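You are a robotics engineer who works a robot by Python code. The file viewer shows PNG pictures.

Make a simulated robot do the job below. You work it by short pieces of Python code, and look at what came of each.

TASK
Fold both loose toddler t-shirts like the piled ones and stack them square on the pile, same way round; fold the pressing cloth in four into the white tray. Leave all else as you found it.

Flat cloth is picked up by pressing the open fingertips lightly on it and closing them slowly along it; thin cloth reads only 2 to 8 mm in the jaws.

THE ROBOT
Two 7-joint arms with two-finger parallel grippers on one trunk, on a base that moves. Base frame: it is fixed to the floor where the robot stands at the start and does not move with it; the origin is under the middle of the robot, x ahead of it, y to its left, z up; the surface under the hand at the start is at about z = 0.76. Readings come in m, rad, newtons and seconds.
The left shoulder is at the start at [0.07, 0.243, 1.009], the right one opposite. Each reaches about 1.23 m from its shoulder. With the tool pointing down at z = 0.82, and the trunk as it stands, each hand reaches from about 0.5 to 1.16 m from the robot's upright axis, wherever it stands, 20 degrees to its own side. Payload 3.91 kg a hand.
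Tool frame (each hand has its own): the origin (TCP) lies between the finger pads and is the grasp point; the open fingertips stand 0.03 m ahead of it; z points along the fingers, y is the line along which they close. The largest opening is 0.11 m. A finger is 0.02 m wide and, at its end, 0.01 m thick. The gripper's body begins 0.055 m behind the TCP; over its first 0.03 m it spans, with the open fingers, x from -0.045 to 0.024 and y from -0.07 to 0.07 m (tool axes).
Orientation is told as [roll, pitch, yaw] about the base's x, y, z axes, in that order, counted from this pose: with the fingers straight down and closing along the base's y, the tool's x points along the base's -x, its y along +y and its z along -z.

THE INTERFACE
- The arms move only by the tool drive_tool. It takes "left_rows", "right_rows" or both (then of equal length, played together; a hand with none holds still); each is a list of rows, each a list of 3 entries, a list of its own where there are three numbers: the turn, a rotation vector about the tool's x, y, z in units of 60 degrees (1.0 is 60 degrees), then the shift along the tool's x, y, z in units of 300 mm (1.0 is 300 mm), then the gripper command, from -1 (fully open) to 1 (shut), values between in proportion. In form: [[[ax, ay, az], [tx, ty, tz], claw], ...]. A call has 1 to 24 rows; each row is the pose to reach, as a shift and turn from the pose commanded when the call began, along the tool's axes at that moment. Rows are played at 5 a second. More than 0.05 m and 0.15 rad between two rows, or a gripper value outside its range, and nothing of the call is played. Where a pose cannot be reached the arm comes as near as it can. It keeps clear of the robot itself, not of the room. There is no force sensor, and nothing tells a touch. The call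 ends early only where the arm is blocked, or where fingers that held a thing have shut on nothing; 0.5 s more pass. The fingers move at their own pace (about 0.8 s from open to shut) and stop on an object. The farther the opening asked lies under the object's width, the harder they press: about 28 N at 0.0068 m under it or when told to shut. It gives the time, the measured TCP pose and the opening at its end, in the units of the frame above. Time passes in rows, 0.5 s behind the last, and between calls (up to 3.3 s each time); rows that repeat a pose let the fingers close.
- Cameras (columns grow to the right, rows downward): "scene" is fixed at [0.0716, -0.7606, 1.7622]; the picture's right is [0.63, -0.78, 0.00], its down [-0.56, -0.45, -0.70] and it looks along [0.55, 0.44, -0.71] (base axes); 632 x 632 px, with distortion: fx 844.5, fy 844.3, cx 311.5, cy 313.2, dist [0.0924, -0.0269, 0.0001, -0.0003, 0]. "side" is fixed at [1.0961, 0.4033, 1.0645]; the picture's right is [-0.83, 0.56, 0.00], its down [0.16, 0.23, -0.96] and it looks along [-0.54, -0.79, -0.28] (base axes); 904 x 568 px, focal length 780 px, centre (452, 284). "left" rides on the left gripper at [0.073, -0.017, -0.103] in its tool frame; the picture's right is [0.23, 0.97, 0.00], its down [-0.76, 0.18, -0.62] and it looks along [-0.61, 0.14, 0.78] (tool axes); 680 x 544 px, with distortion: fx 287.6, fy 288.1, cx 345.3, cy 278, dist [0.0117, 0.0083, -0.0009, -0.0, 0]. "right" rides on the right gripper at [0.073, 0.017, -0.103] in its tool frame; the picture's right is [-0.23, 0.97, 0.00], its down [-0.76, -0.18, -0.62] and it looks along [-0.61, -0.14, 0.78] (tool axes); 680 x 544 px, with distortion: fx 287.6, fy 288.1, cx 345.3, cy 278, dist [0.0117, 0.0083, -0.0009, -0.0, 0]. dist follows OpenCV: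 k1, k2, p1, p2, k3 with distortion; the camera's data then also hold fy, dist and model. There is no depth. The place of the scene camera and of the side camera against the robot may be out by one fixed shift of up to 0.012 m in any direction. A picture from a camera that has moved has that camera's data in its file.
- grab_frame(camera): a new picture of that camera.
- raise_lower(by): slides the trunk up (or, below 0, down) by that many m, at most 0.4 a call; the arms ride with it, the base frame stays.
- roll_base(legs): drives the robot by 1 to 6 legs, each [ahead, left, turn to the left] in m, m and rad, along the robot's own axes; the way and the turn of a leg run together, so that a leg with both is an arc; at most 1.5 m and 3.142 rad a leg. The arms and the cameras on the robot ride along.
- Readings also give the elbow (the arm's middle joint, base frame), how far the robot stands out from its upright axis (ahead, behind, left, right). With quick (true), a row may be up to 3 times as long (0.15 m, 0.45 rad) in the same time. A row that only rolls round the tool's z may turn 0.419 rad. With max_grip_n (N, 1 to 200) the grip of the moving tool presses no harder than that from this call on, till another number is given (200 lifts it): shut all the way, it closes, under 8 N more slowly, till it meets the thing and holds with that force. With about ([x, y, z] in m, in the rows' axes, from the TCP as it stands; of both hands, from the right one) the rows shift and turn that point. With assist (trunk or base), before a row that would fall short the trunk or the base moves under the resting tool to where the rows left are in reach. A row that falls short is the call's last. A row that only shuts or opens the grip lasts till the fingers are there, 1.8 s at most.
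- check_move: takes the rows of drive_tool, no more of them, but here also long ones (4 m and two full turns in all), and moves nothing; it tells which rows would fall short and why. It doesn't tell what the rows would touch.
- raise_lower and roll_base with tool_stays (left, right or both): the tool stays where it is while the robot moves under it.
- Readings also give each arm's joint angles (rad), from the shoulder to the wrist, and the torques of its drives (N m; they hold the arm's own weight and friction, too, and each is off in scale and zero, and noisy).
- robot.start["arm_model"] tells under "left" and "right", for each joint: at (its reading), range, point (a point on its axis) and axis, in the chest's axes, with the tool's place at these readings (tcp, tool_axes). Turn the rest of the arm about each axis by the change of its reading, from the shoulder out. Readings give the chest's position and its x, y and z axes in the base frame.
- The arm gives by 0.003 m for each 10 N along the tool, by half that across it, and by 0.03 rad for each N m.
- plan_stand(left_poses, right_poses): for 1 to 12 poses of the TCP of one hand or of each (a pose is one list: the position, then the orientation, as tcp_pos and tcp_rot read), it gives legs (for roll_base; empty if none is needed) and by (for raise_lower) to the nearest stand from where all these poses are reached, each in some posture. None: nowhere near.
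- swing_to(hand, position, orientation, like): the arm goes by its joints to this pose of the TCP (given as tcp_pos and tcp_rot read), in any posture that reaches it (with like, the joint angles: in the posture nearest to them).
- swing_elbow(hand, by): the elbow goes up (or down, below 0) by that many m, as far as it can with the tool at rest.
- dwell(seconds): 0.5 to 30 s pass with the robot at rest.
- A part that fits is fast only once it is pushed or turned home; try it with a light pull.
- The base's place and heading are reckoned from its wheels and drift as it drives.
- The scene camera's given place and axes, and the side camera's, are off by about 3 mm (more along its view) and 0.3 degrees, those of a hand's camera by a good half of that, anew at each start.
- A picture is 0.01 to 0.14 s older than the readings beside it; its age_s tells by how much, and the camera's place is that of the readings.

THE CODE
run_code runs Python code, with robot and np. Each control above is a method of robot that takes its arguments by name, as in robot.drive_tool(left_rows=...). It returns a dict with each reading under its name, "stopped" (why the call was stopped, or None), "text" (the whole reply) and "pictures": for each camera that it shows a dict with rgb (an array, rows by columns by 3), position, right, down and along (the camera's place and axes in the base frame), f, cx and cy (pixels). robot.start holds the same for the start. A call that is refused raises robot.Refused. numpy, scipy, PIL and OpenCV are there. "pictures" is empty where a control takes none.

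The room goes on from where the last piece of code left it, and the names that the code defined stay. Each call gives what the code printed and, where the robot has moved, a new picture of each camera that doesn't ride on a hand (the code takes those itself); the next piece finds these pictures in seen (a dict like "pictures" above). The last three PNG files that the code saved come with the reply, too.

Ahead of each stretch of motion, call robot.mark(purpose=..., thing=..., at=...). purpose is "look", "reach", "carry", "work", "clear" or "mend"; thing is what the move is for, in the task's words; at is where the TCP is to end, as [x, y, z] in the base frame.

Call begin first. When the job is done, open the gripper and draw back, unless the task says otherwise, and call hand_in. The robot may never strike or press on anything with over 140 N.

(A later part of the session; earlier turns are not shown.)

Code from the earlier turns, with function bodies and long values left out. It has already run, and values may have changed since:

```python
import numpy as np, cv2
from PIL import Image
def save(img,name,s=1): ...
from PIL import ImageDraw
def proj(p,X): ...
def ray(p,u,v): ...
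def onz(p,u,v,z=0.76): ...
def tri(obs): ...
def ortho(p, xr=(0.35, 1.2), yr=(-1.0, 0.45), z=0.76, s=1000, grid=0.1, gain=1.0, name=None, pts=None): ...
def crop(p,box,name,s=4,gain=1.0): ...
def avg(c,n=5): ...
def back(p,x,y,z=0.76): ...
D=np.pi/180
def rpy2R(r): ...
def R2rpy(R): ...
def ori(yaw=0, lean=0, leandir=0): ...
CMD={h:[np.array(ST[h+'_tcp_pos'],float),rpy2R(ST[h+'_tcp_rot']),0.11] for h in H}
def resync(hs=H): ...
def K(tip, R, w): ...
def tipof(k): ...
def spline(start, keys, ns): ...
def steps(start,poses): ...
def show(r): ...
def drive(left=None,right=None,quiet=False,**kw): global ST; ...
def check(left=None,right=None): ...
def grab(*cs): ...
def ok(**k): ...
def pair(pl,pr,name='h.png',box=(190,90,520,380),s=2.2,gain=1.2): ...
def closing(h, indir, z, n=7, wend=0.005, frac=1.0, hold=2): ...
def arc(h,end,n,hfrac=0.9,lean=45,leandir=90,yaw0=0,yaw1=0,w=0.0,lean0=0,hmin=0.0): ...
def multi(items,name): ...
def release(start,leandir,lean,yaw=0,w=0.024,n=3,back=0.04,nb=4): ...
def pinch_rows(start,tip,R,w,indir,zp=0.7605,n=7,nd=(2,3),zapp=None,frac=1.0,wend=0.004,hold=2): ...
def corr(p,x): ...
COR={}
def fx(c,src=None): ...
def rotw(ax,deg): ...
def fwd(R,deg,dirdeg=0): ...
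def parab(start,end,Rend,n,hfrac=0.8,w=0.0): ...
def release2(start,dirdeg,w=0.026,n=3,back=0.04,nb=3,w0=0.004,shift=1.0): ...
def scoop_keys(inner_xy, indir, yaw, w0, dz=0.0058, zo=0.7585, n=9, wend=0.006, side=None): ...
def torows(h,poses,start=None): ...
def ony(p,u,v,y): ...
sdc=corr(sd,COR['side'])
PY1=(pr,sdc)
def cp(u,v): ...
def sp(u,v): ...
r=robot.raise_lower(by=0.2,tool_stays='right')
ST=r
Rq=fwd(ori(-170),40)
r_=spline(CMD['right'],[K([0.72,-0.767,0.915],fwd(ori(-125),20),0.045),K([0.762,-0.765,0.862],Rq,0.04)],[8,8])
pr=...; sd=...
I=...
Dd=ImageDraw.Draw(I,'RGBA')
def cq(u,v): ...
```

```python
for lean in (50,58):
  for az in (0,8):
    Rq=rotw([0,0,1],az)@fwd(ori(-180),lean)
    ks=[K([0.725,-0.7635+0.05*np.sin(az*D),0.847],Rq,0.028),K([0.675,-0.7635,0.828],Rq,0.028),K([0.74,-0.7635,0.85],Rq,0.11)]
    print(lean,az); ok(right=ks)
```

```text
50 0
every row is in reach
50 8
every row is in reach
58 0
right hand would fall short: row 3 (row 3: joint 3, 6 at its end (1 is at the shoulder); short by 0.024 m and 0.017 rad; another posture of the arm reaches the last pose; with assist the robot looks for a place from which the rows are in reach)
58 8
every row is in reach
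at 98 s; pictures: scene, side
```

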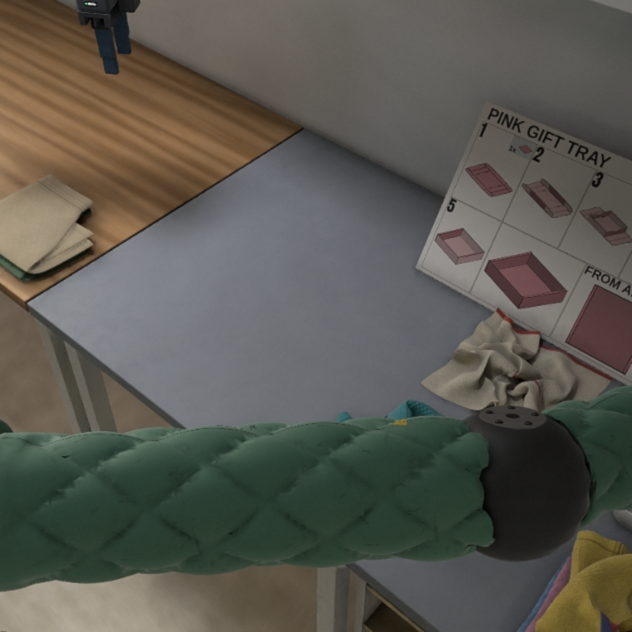

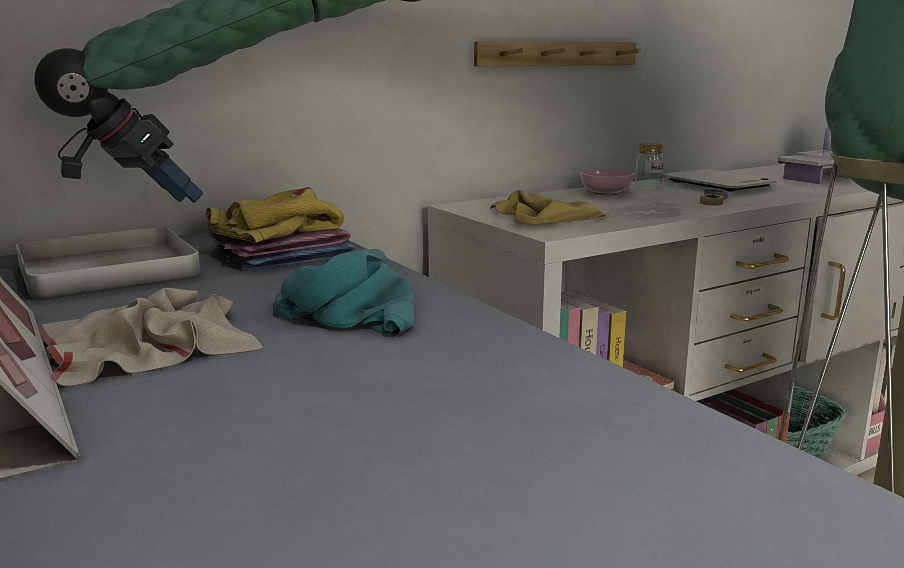

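```python
Rq=rotw([0,0,1],4)@fwd(ori(-180),56)
r_=spline(CMD['right'],[K([0.722,-0.7605,0.840],Rq,0.028),K([0.697,-0.7625,0.830],Rq,0.028),K([0.672,-0.764,0.825],Rq,0.028)],[6,3,4])
print(steps(CMD['right'],r_))
def farview(pr,name='c2.png',box=(190,110,490,330),s=4.5):
    I=Image.fromarray(np.clip(pr['rgb']*1.6,0,255).astype(np.uint8)).crop(box).rotate(180); I.resize((int(I.width*s),int(I.height*s)),Image.LANCZOS).save(name)
if ok(right=r_):
    drive(right=r_)
    pr=avg('right',3); sd=avg('side',3); farview(pr,box=(140,100,560,380),s=3.2); crop(sd,(100,130,370,290),'c1.png',4.5,1.5)
```

```text
(np.float64(0.00953196881156589), 0.05183350027408517)
every row is in reach
t 101.3 stopped: None
left tip [0.7995 0.2181 1.1003] err mm [-0.7  0.2  0.8] rot err [-0.001 -0.003  0.   ] open 0.05 elbow [0.461, 0.601, 1.32]
    q [1.864, 0.791, -1.744, 1.744, 1.775, -1.562, -0.115] tau [45.99, -7.54, 16.93, -0.46, -0.33, 0.05, 0.15]
right tip [ 0.6727 -0.764   0.8249] err mm [ 0.8 -0.  -0.3] rot err [-0.     0.006 -0.   ] open 0.0281 elbow [0.423, -0.654, 1.208]
    q [1.648, 0.911, -2.4, 0.946, 1.929, -1.96, 2.944] tau [46.93, -2.81, 8.74, -7.78, 0.24, -0.93, -0.08]
at 102 s; pictures: scene, side, c2.png, c1.png
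```

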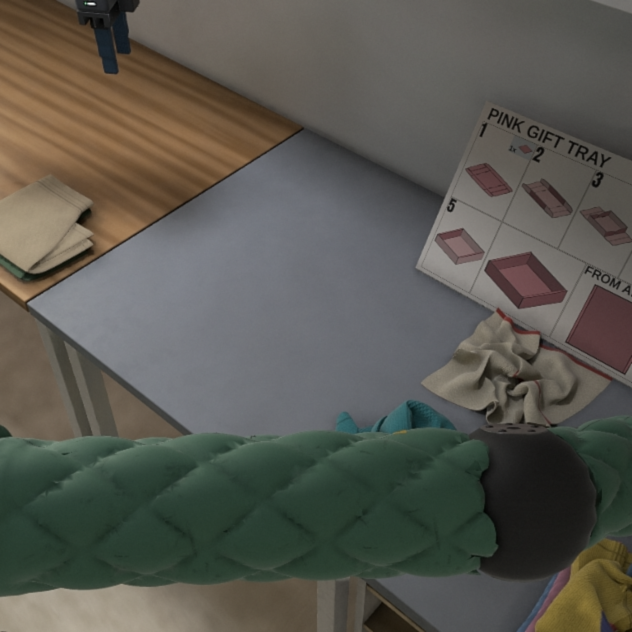

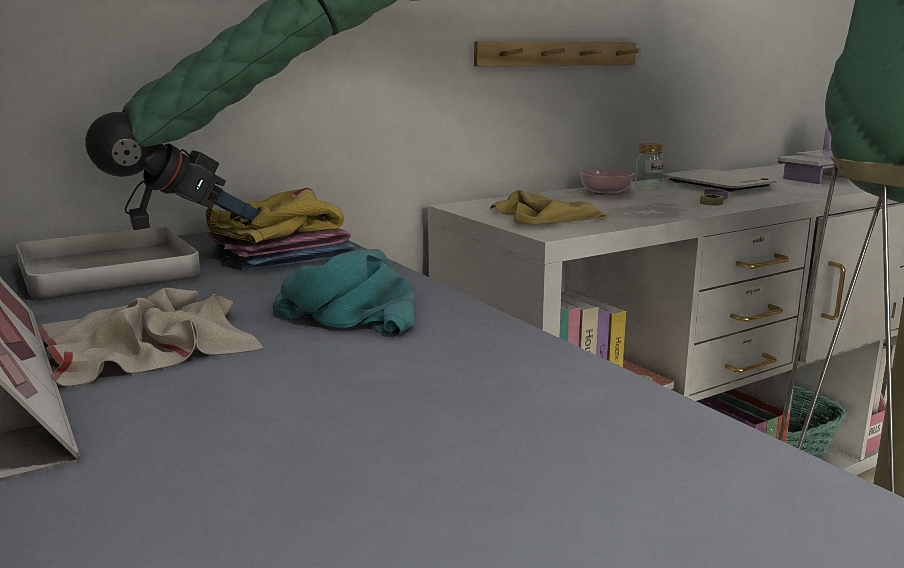

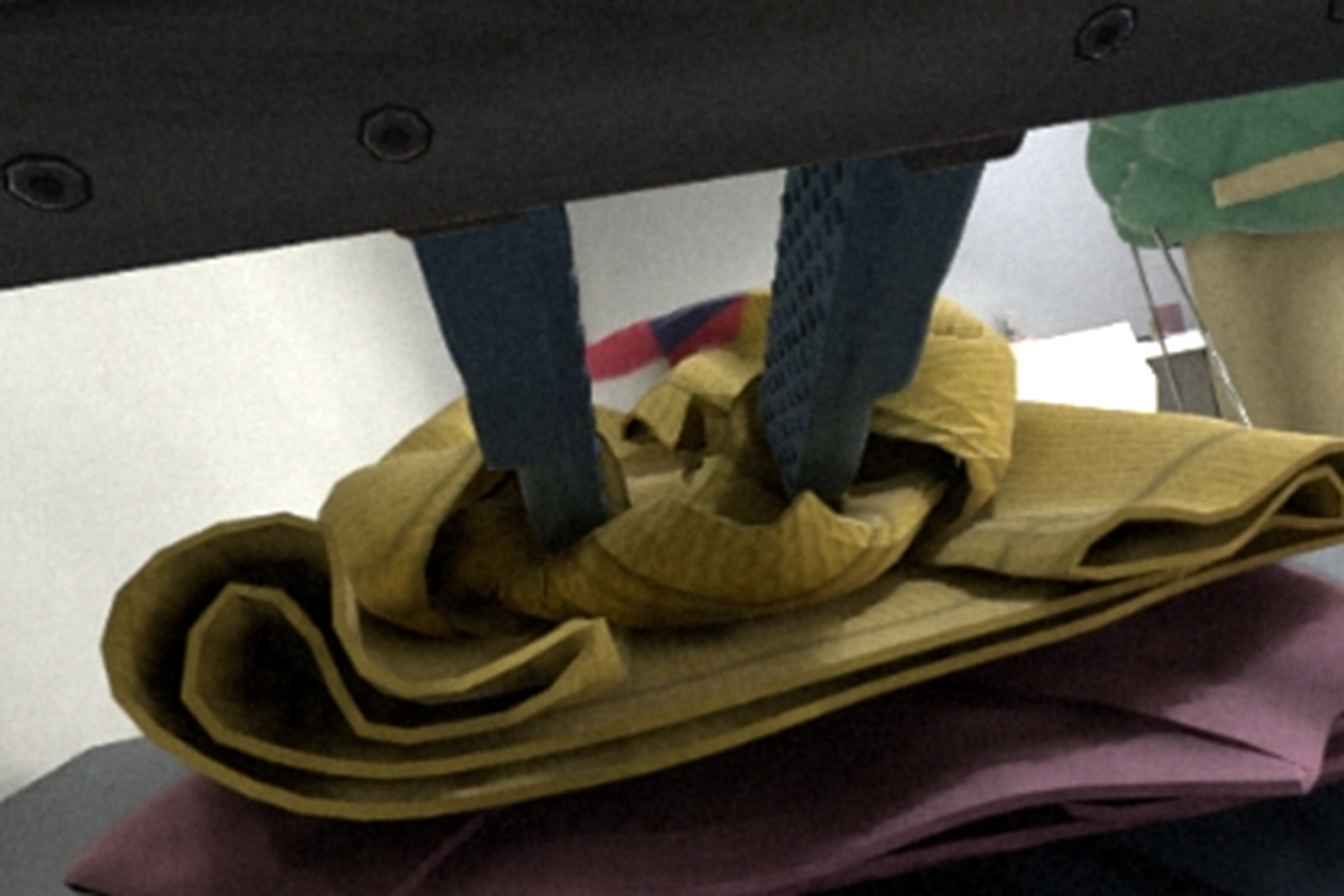

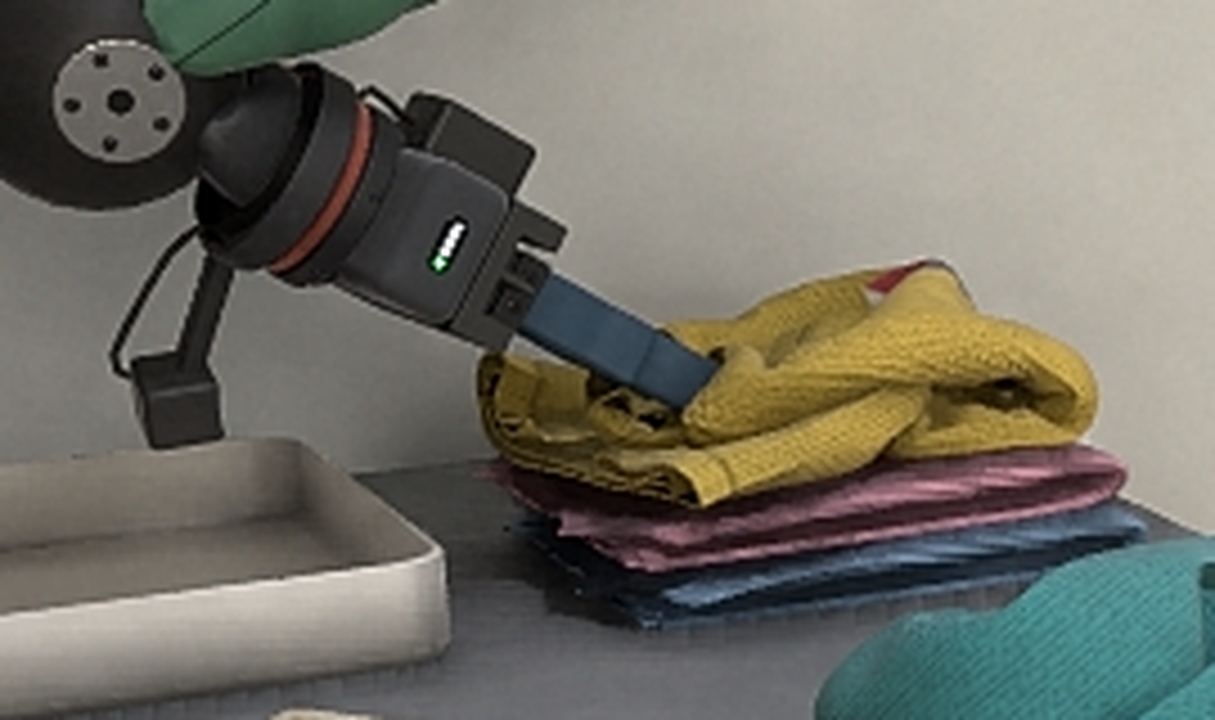

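```python
r_=spline(CMD['right'],[K([0.670,-0.763,0.825],Rq,0.07),K([0.676,-0.761,0.829],Rq,0.11)],[6,6])
r_+=[r_[-1]]
drive(right=r_)
pr=avg('right',3); sd=avg('side',3); farview(pr,box=(90,100,620,380),s=2.8); crop(sd,(100,130,370,290),'c1.png',4.5,1.5)
```

```text
t 106.4 stopped: None
left tip [0.7997 0.2179 1.1001] err mm [-0.5  0.   0.6] rot err [ 0.    -0.001 -0.002] open 0.05 elbow [0.461, 0.601, 1.319]
    q [1.866, 0.791, -1.744, 1.744, 1.777, -1.564, -0.115] tau [46.42, -6.15, 16.32, -1.17, -0.34, 0.09, 0.23]
right tip [ 0.6766 -0.761   0.8287] err mm [ 0.7  0.1 -0.4] rot err [0.001 0.004 0.002] open 0.11 elbow [0.427, -0.651, 1.213]
    q [1.667, 0.899, -2.428, 0.948, 1.948, -1.957, 2.941] tau [47.75, -3.66, 8.98, -6.74, 0.12, -0.85, -0.02]
at 107 s; pictures: scene, side, c2.png, c1.png
```

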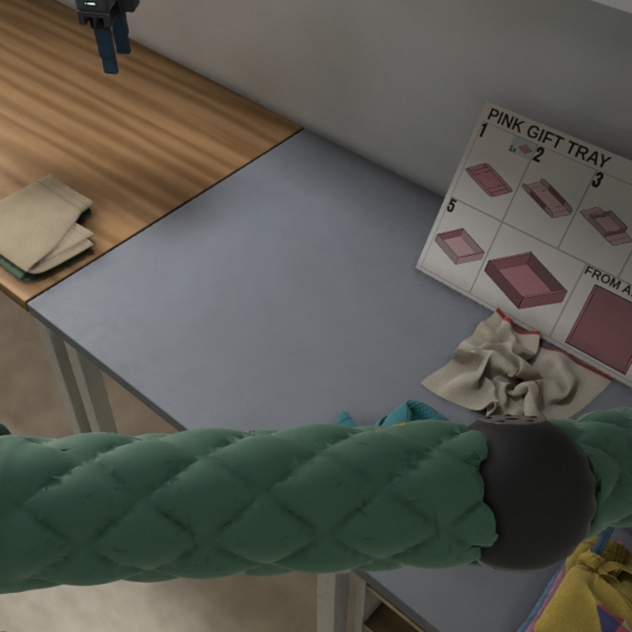

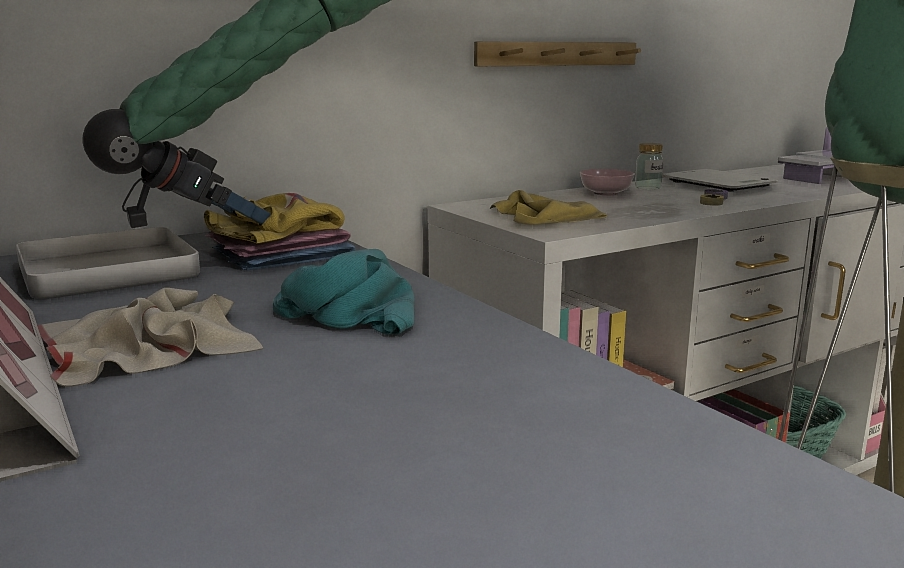

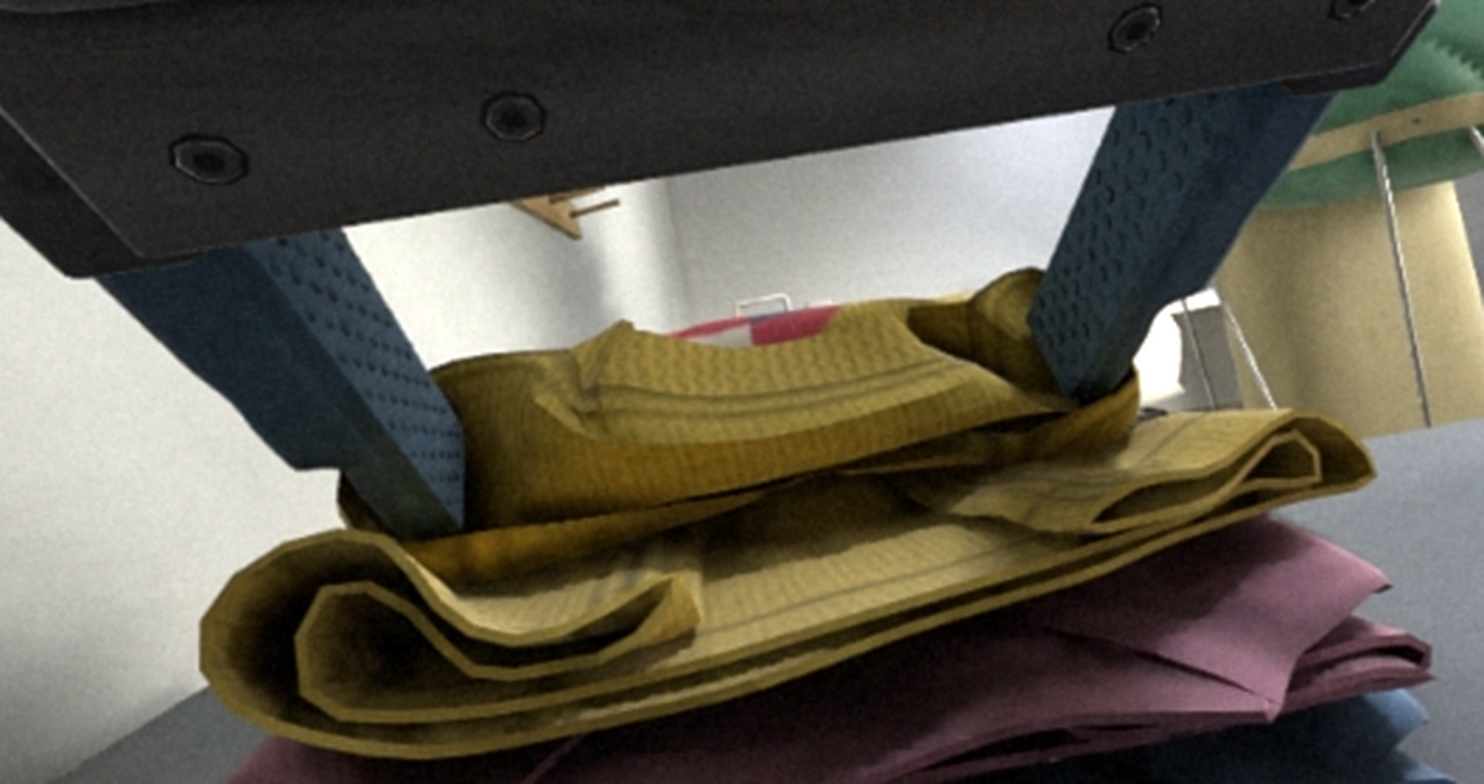

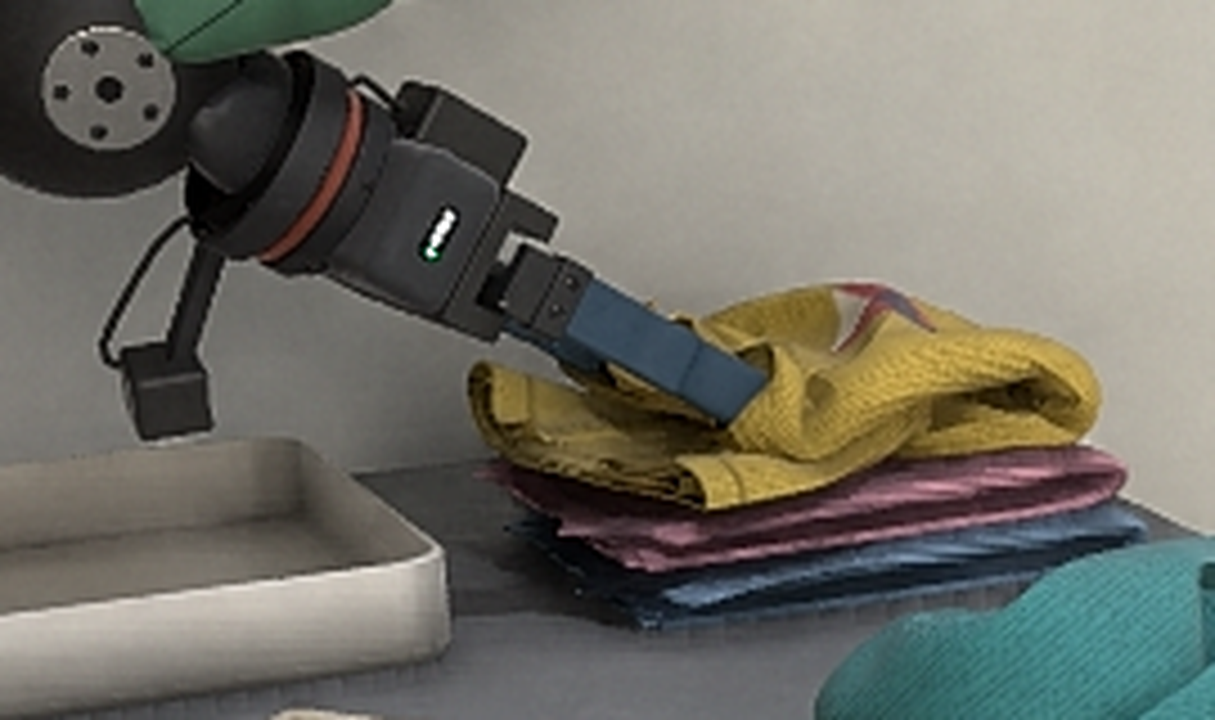

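```python
print(ST['time_s'],tipof(CMD['right']))
Rq2=rotw([0,0,1],4)@fwd(ori(-180),48)
r_=spline(CMD['right'],[K([0.715,-0.759,0.845],Rq2,0.11),K([0.735,-0.76,0.89],fwd(ori(-165),25),0.09),K([0.70,-0.765,0.925],fwd(ori(-130),8),0.06)],[6,5,6])
print(steps(CMD['right'],r_))
if ok(right=r_):
    robot.mark(purpose='mend',thing="yellow t-shirt on the pile: draw the fingers out of the shoulders",at=r_[-1][0].tolist())
    drive(right=r_)
    pr=avg('right',3); sd=avg('side',3); crop(sd,(180,160,380,290),'c1.png',6,1.6)
    ortho(pr,xr=(0.5,0.78),yr=(-0.9,-0.63),z=0.82,s=3600,grid=0.02,gain=1.5,name='o1.png')
```

```text
106.4 [ 0.676 -0.761  0.829]
(np.float64(0.012795968747592052), 0.11284602257670448)
every row is in reach
t 111.3 stopped: None
left tip [0.8002 0.2183 1.0997] err mm [0.  0.4 0.2] rot err [ 0.    -0.001  0.   ] open 0.05 elbow [0.461, 0.601, 1.319]
    q [1.862, 0.791, -1.745, 1.738, 1.775, -1.562, -0.119] tau [46.66, -6.7, 16.44, -0.86, -0.3, 0.05, 0.22]
right tip [ 0.7004 -0.7645  0.9248] err mm [ 0.4  0.6 -0.2] rot err [-0.002 -0.     0.004] open 0.0599 elbow [0.229, -0.759, 1.246]
    q [1.922, 1.325, -2.126, 1.431, 1.691, -1.503, 2.335] tau [32.46, -14.57, 17.04, -1.98, 0.37, -0.23, 0.03]
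at 111 s; pictures: scene, side, c1.png, o1.png
```

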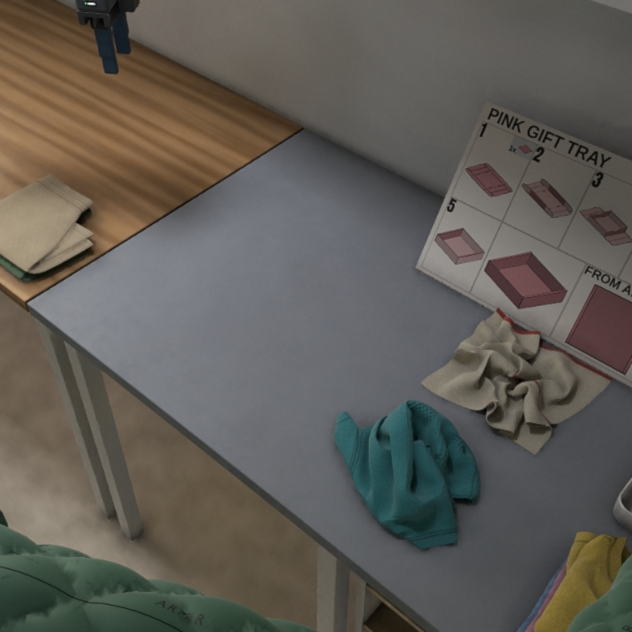

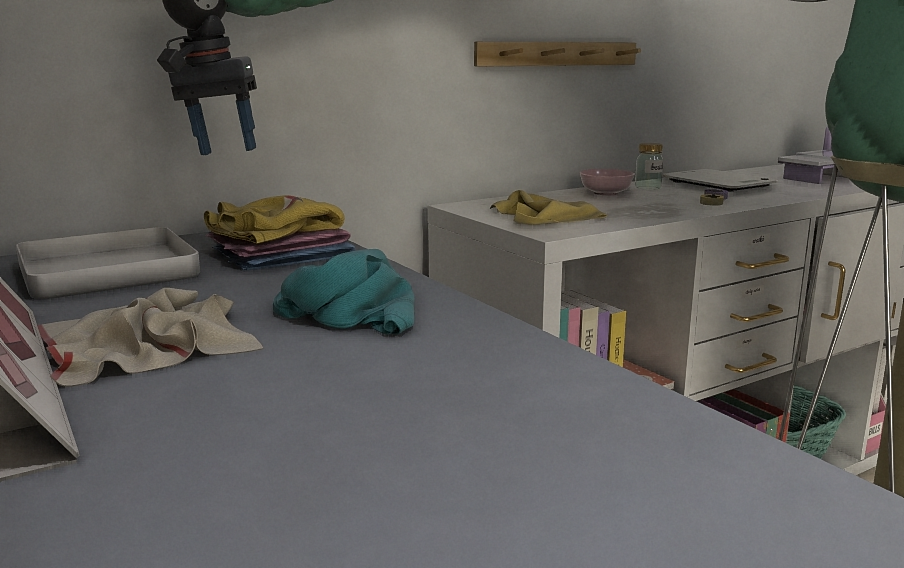

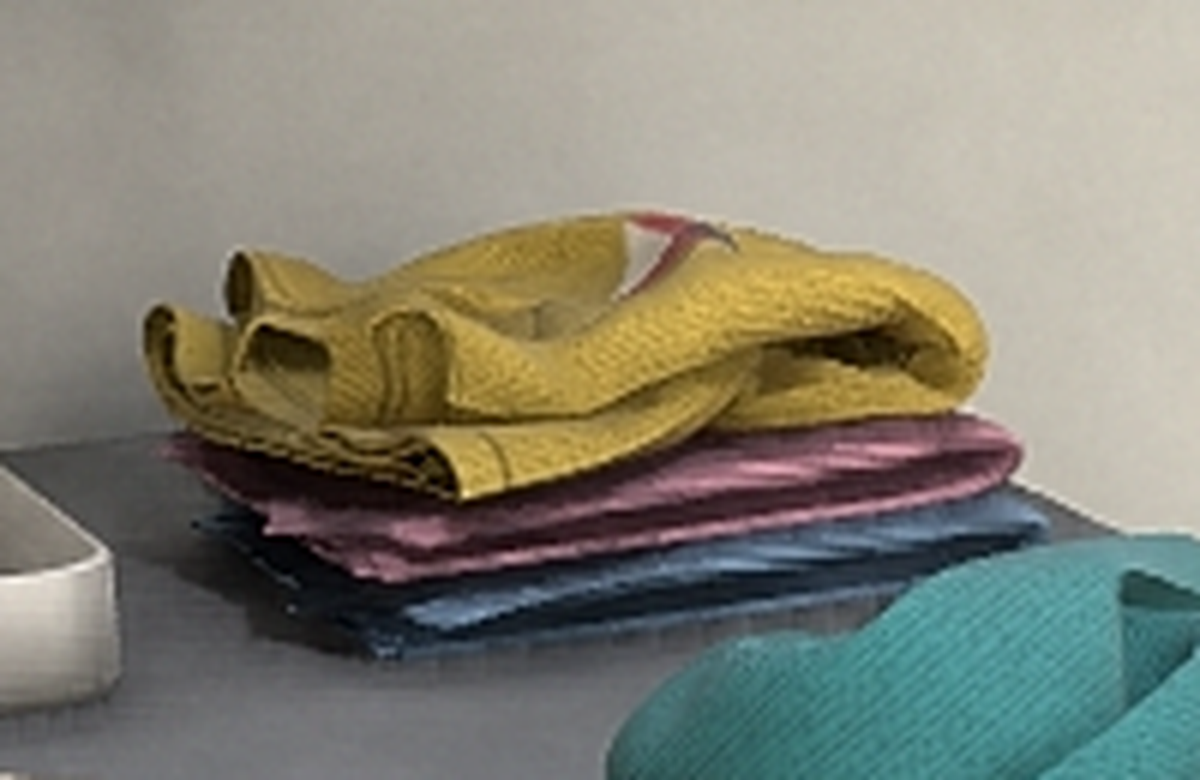

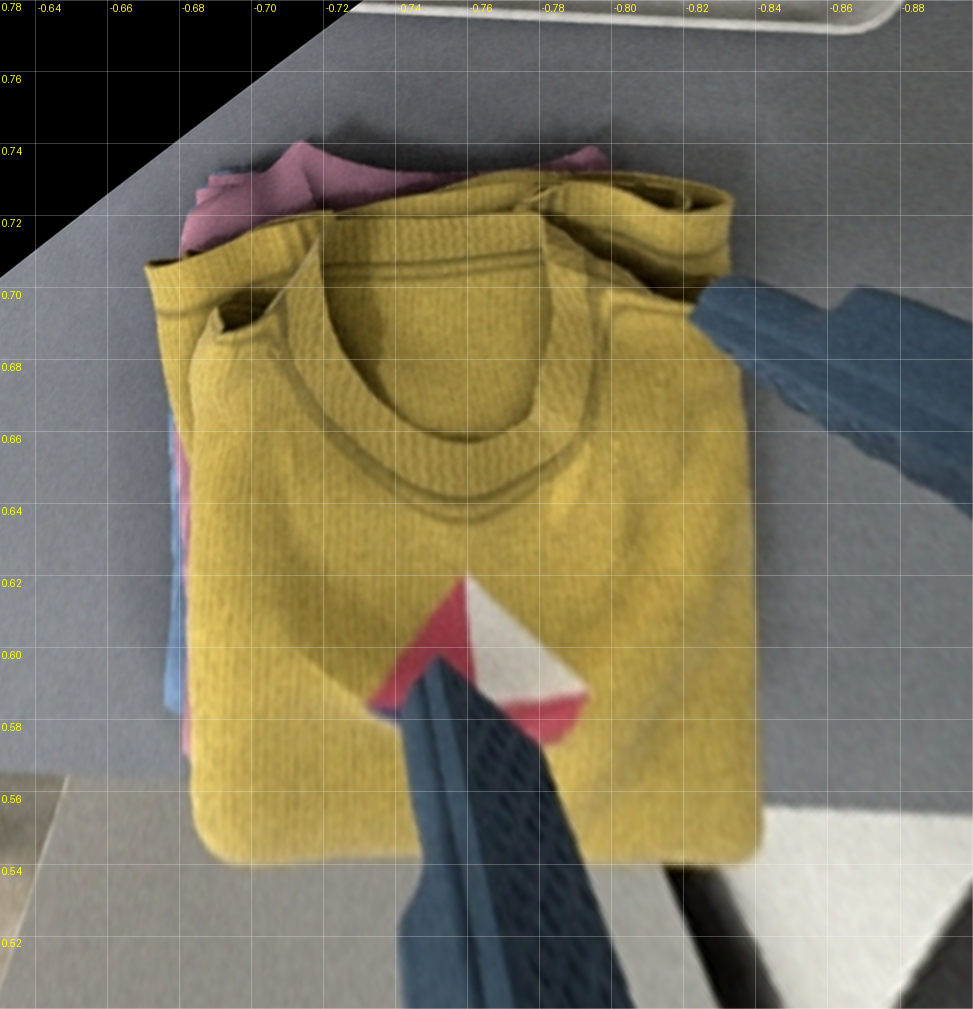

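```python
sdc=corr(sd,COR['side']); PY3=(pr,sdc)
def op(x,y,z=0.82,p=None): return tuple(proj(p or pr,[x,y,z]))
def s6(u,v): return (180+u/6,160+v/6)
for k,a,b in [('L corner top',op(0.688,-0.690),s6(440,318)),('L collar base',op(0.692,-0.707),s6(378,322)),('R sh top',op(0.696,-0.80),s6(238,253)),('kite top',op(0.62,-0.76),s6(615,298)),('kite R',op(0.588,-0.793),s6(628,217)),('kite L',op(0.583,-0.733),s6(737,245)),('hem R',op(0.722,-0.822),s6(158,305)),('L tip',op(0.719,-0.719),s6(325,420)),('R tip',op(0.72,-0.781),s6(237,365))]:
    X,e=tri([(pr,*a),(sdc,*b)]); print(k,X.round(4),np.round(e,4))
crop(pr,(150,40,520,330),'c2.png',3.6,1.6)
print(pr['position'])
```

```text
L corner top [ 0.6971 -0.6928  0.8411] [0.0008 0.0008]
L collar base [ 0.7037 -0.709   0.8395] [0.0042 0.0042]
R sh top [ 0.71   -0.7919  0.8447] [0.005 0.005]
kite top [ 0.6258 -0.7586  0.8279] [0.0003 0.0003]
kite R [ 0.6097 -0.7849  0.8447] [0.0009 0.0009]
kite L [ 0.6027 -0.7314  0.8435] [0.0003 0.0003]
hem R [ 0.7262 -0.8192  0.8272] [0.0025 0.0025]
L tip [ 0.7184 -0.7193  0.8133] [0.0012 0.0012]
R tip [ 0.7199 -0.7821  0.8165] [0.0008 0.0008]
[ 0.7781 -0.7181  1.048 ]
at 111 s; pictures: c2.png
```

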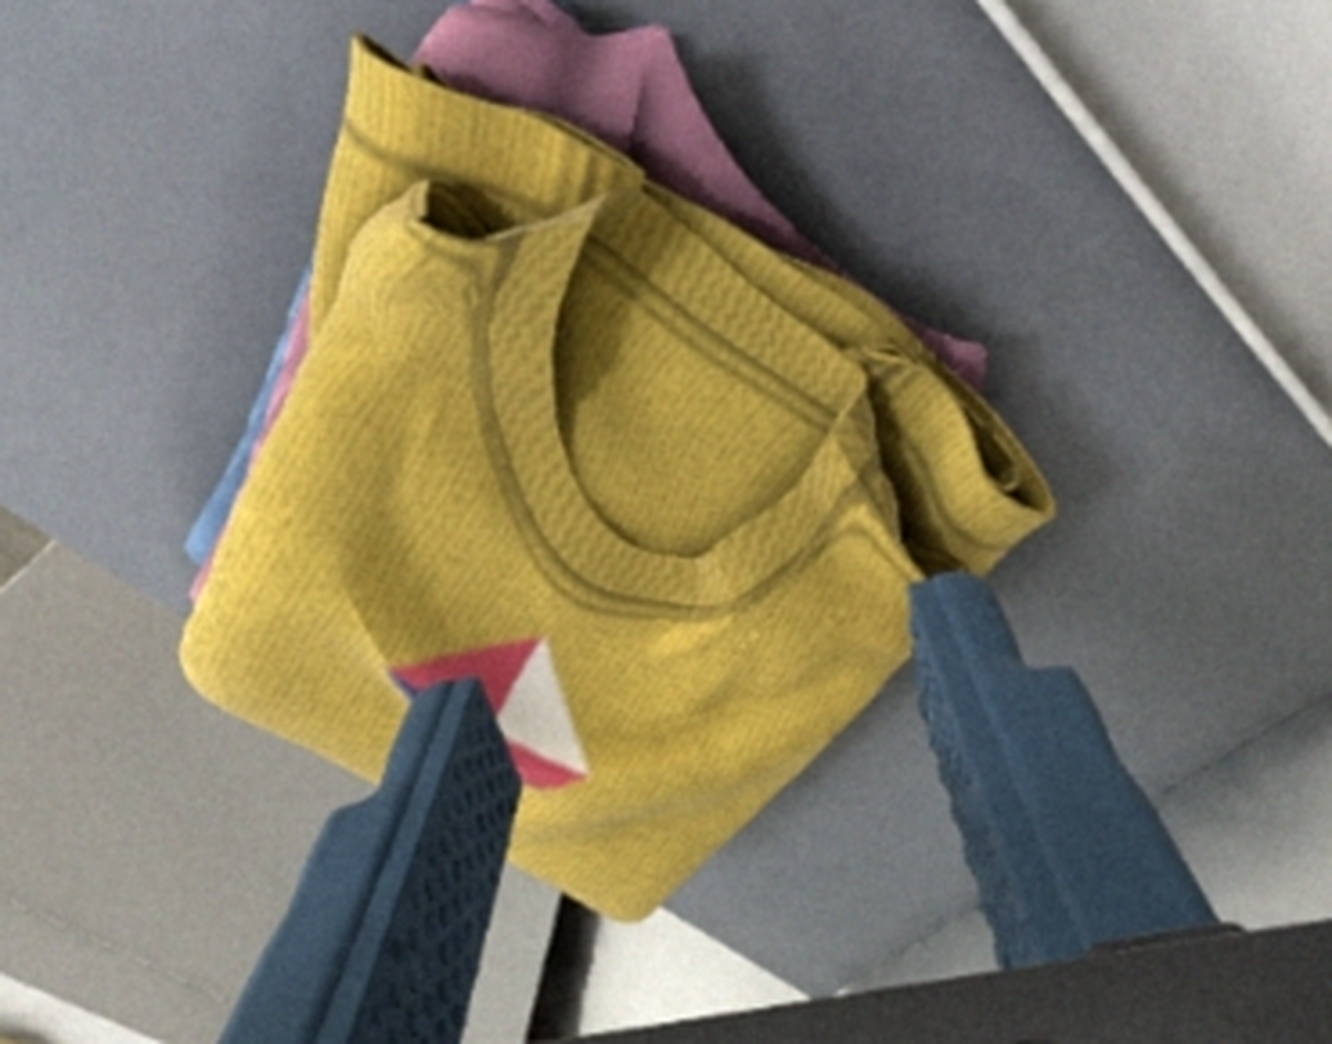

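```python
robot.mark(purpose='mend',thing="yellow t-shirt on the pile: bring both hands to its shoulders",at=[0.69,-0.70,0.87])
r=robot.roll_base(legs=[[0.12,0.012,-0.524]],tool_stays='right'); ST=r; print(r['text']); resync()
sd=avg('side',2); pr,=grab('right')
sdc=corr(sd,COR['side'])
print(proj(sdc,tipof(CMD['right'])))
multi([ortho(p,xr=(0.5,0.78),yr=(-0.9,-0.63),z=0.82,s=2400,grid=0.02,gain=1.5) for p in (PY3[0],pr)],'o1.png')
```

```text
time_s: 116.6
left_tcp_pos: [0.8932, -0.0273, 1.1302]
left_tcp_rot: [-0.003, -0.002, -1.346]
left_opening: 0.05
left_joint angles: [1.864, 0.791, -1.745, 1.744, 1.775, -1.562, -0.113]
left_joint torques: [46.77, -7.01, 17.22, -0.47, -0.46, 0.02, 0.23]
left_elbow: [0.681, 0.438, 1.32]
right_tcp_pos: [0.694, -0.7734, 0.9548]
right_tcp_rot: [-0.106, -0.091, -2.278]
right_opening: 0.0599
right_joint angles: [1.855, 1.012, -2.107, 1.447, 1.766, -1.435, 2.354]
right_joint torques: [46.36, -8.56, 16.53, -2.77, 0.27, -0.22, -0.05]
right_elbow: [0.225, -0.767, 1.278]
trunk travel left (down, up): [-0.654, 0.286]
robot x, y, heading: [0.065, -0.0034, -0.292]
stands out: [0.91, 0.27, 0.69, 0.78]
chest position: [0.0759, -0.0082, 1.2077]
chest axes: [[0.9566, -0.2912, -0.0101], [0.2912, 0.9567, 0.0015], [0.0092, -0.0044, 0.9999]]
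stopped in leg 1: the robot was blocked (the scanner: something stands in an arm's way); the commanded pose is now the measured one
[235.66742804 149.68711184]
at 117 s; pictures: scene, side, o1.png
```

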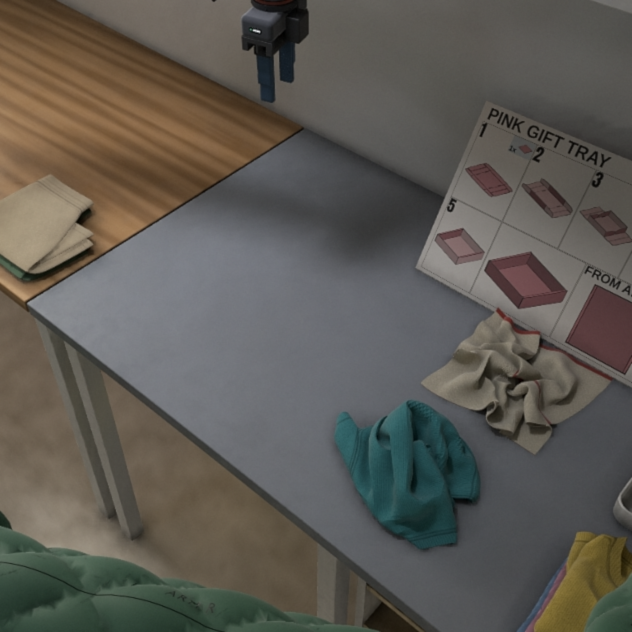

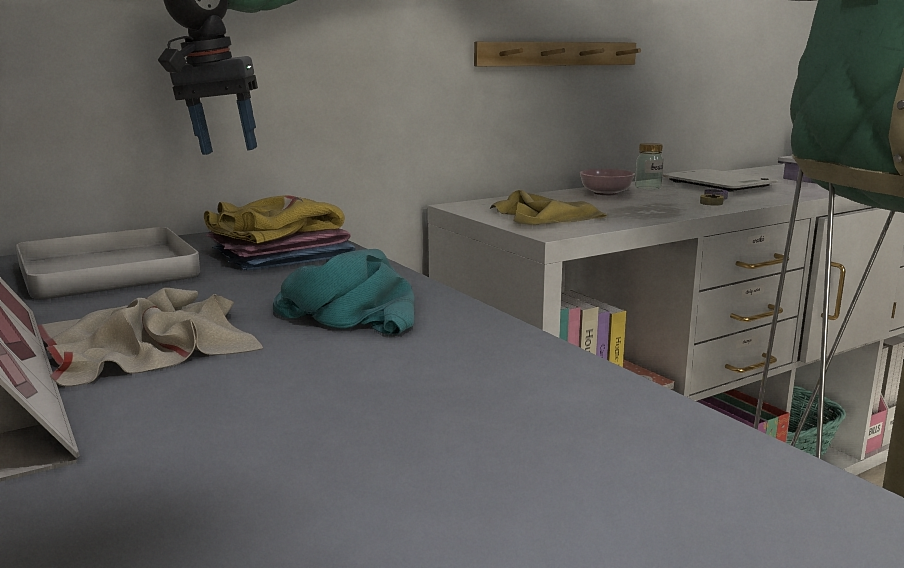

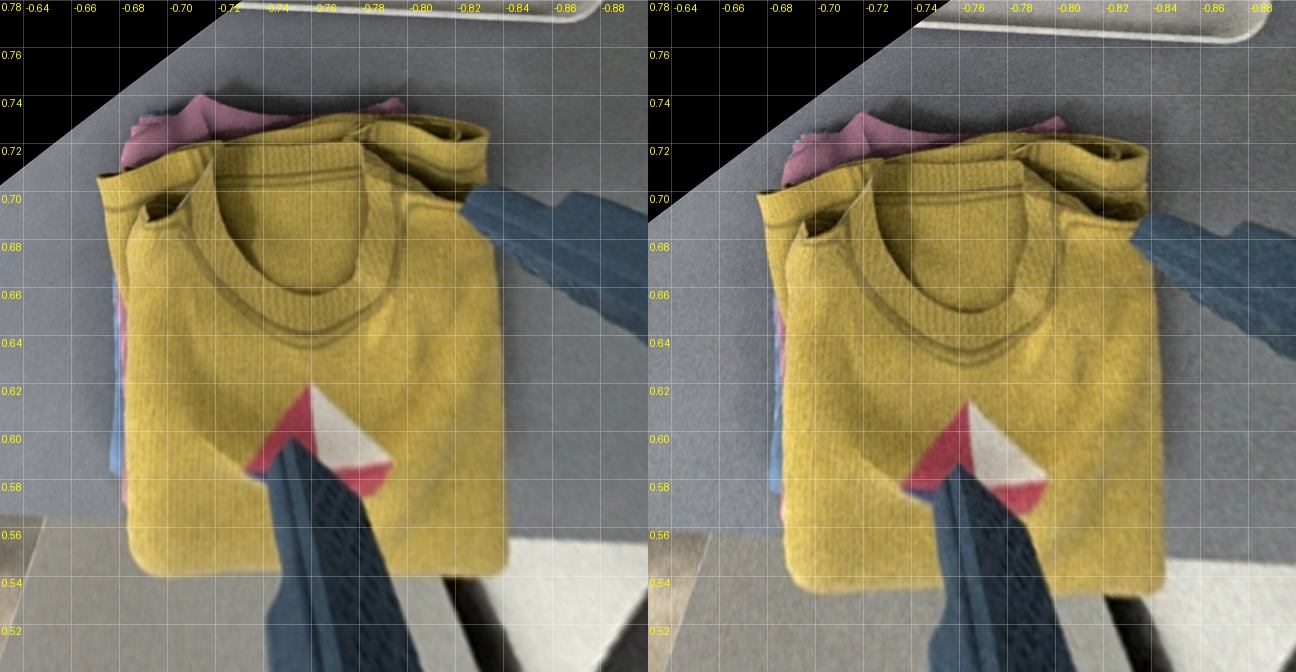

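```python
OFF=np.array([-0.0075,-0.004,0])   # told = start frame + OFF, near the pile
for sp_ in (10,20):
    RL=ori(-90,sp_,90); RR=ori(90,8,-90)
    lk=[K([0.78,-0.35,0.98],ori(-85),0.04),K([0.68,-0.70,0.88],RL,0.04),K([0.68,-0.70,0.817],RL,0.04),K([0.705,-0.695,0.85],fwd(RL,10),0),K([0.71,-0.695,0.815],fwd(RL,20),0),K([0.545,-0.70,0.98],RL,0)]
    rk=[K([0.69,-0.80,0.92],ori(-20),0.04),K([0.685,-0.815,0.88],RR,0.04),K([0.685,-0.815,0.82],RR,0.04),K([0.705,-0.83,0.85],fwd(RR,10),0),K([0.71,-0.83,0.82],fwd(RR,20),0),K([0.545,-0.82,0.98],RR,0)]
    print(sp_); ok(left=lk,right=rk)
```

```text
10
left hand would fall short: row 3, 4, 5, 6 (row 3: joint 2 at its end (1 is at the shoulder); short by 0.058 m and 0.0 rad; another posture of the arm reaches the last pose; with assist the robot looks for a place from which the rows are in reach)
20
every row is in reach
at 117 s; pictures: scene, side
```

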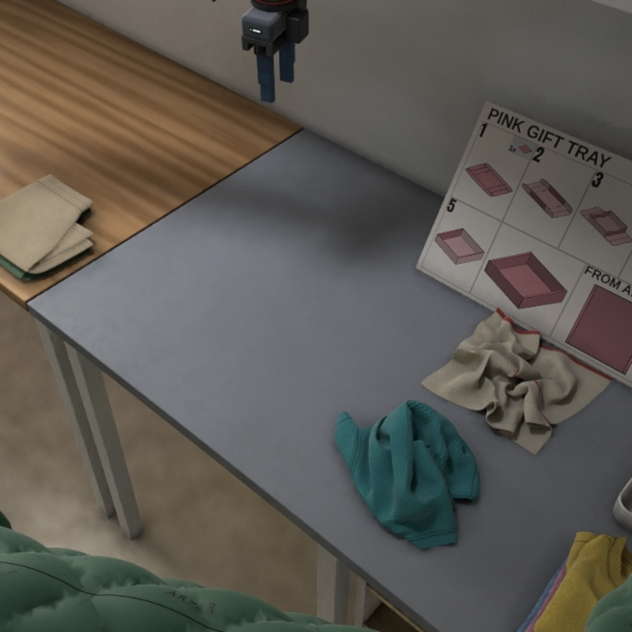

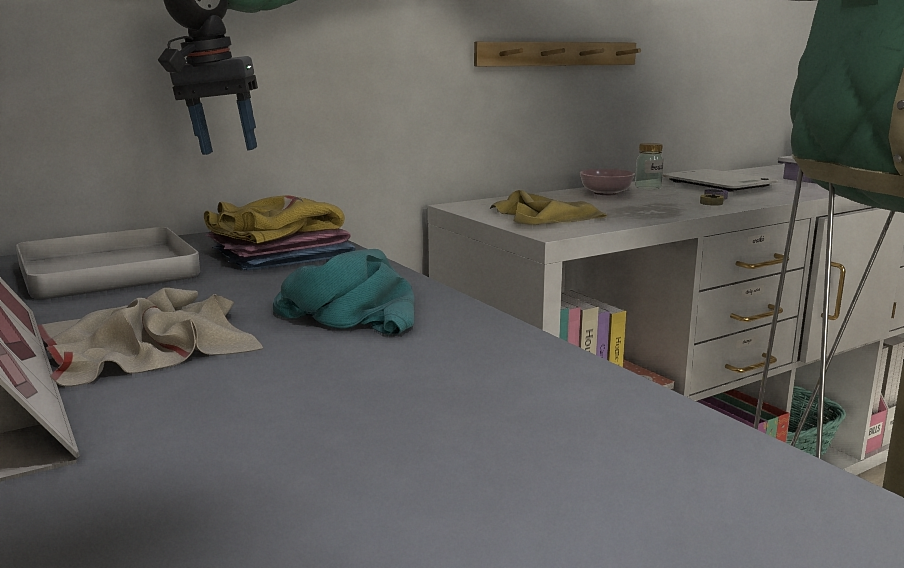

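```python
RL=ori(-90,21,90); RR=ori(90,5,-90)
l=spline(CMD['left'],[K([0.79,-0.33,1.02],ori(-84,8,90),0.045),K([0.70,-0.62,0.92],ori(-90,18,90),0.04),K([0.679,-0.702,0.872],RL,0.04)],[9,9,5])
r_=spline(CMD['right'],[K([0.69,-0.79,0.915],ori(-50),0.05),K([0.685,-0.806,0.90],ori(40,2,-90),0.045),K([0.682,-0.812,0.875],RR,0.04)],[8,9,6])
print(steps(CMD['left'],l),steps(CMD['right'],r_))
if ok(left=l,right=r_):
    drive(left=l,right=r_,quick=True)
    pl,pr=grab('left','right'); pair(pl,pr,box=(100,40,600,380),s=1.5,gain=1.4)
    multi([ortho(p,xr=(0.5,0.78),yr=(-0.9,-0.63),z=0.835,s=2400,grid=0.02,gain=1.5) for p in (pl,pr)],'o1.png')
```

```text
(np.float64(0.0388266298640822), 0.022607797282201414) (np.float64(0.005231095064983724), 0.17698483020882597)
every row is in reach
t 122.5 stopped: None
left tip [ 0.6802 -0.7004  0.8719] err mm [ 1.2  1.6 -0.1] rot err [-0.    -0.002 -0.002] open 0.041 elbow [0.633, -0.118, 1.163]
    q [1.491, -0.284, -1.721, 0.983, 1.569, -1.045, -0.003] tau [53.45, -4.52, 14.14, 2.84, -0.31, 0.27, 0.2]
right tip [ 0.6826 -0.8115  0.8748] err mm [ 0.7  0.4 -0.2] rot err [0.002 0.002 0.003] open 0.0391 elbow [0.19, -0.782, 1.227]
    q [1.682, 1.1, -1.932, 1.412, 1.747, -1.316, -1.599] tau [43.29, -4.41, 16.81, -1.88, 0.51, 0.04, -0.16]
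at 123 s; pictures: scene, side, h.png, o1.png
```

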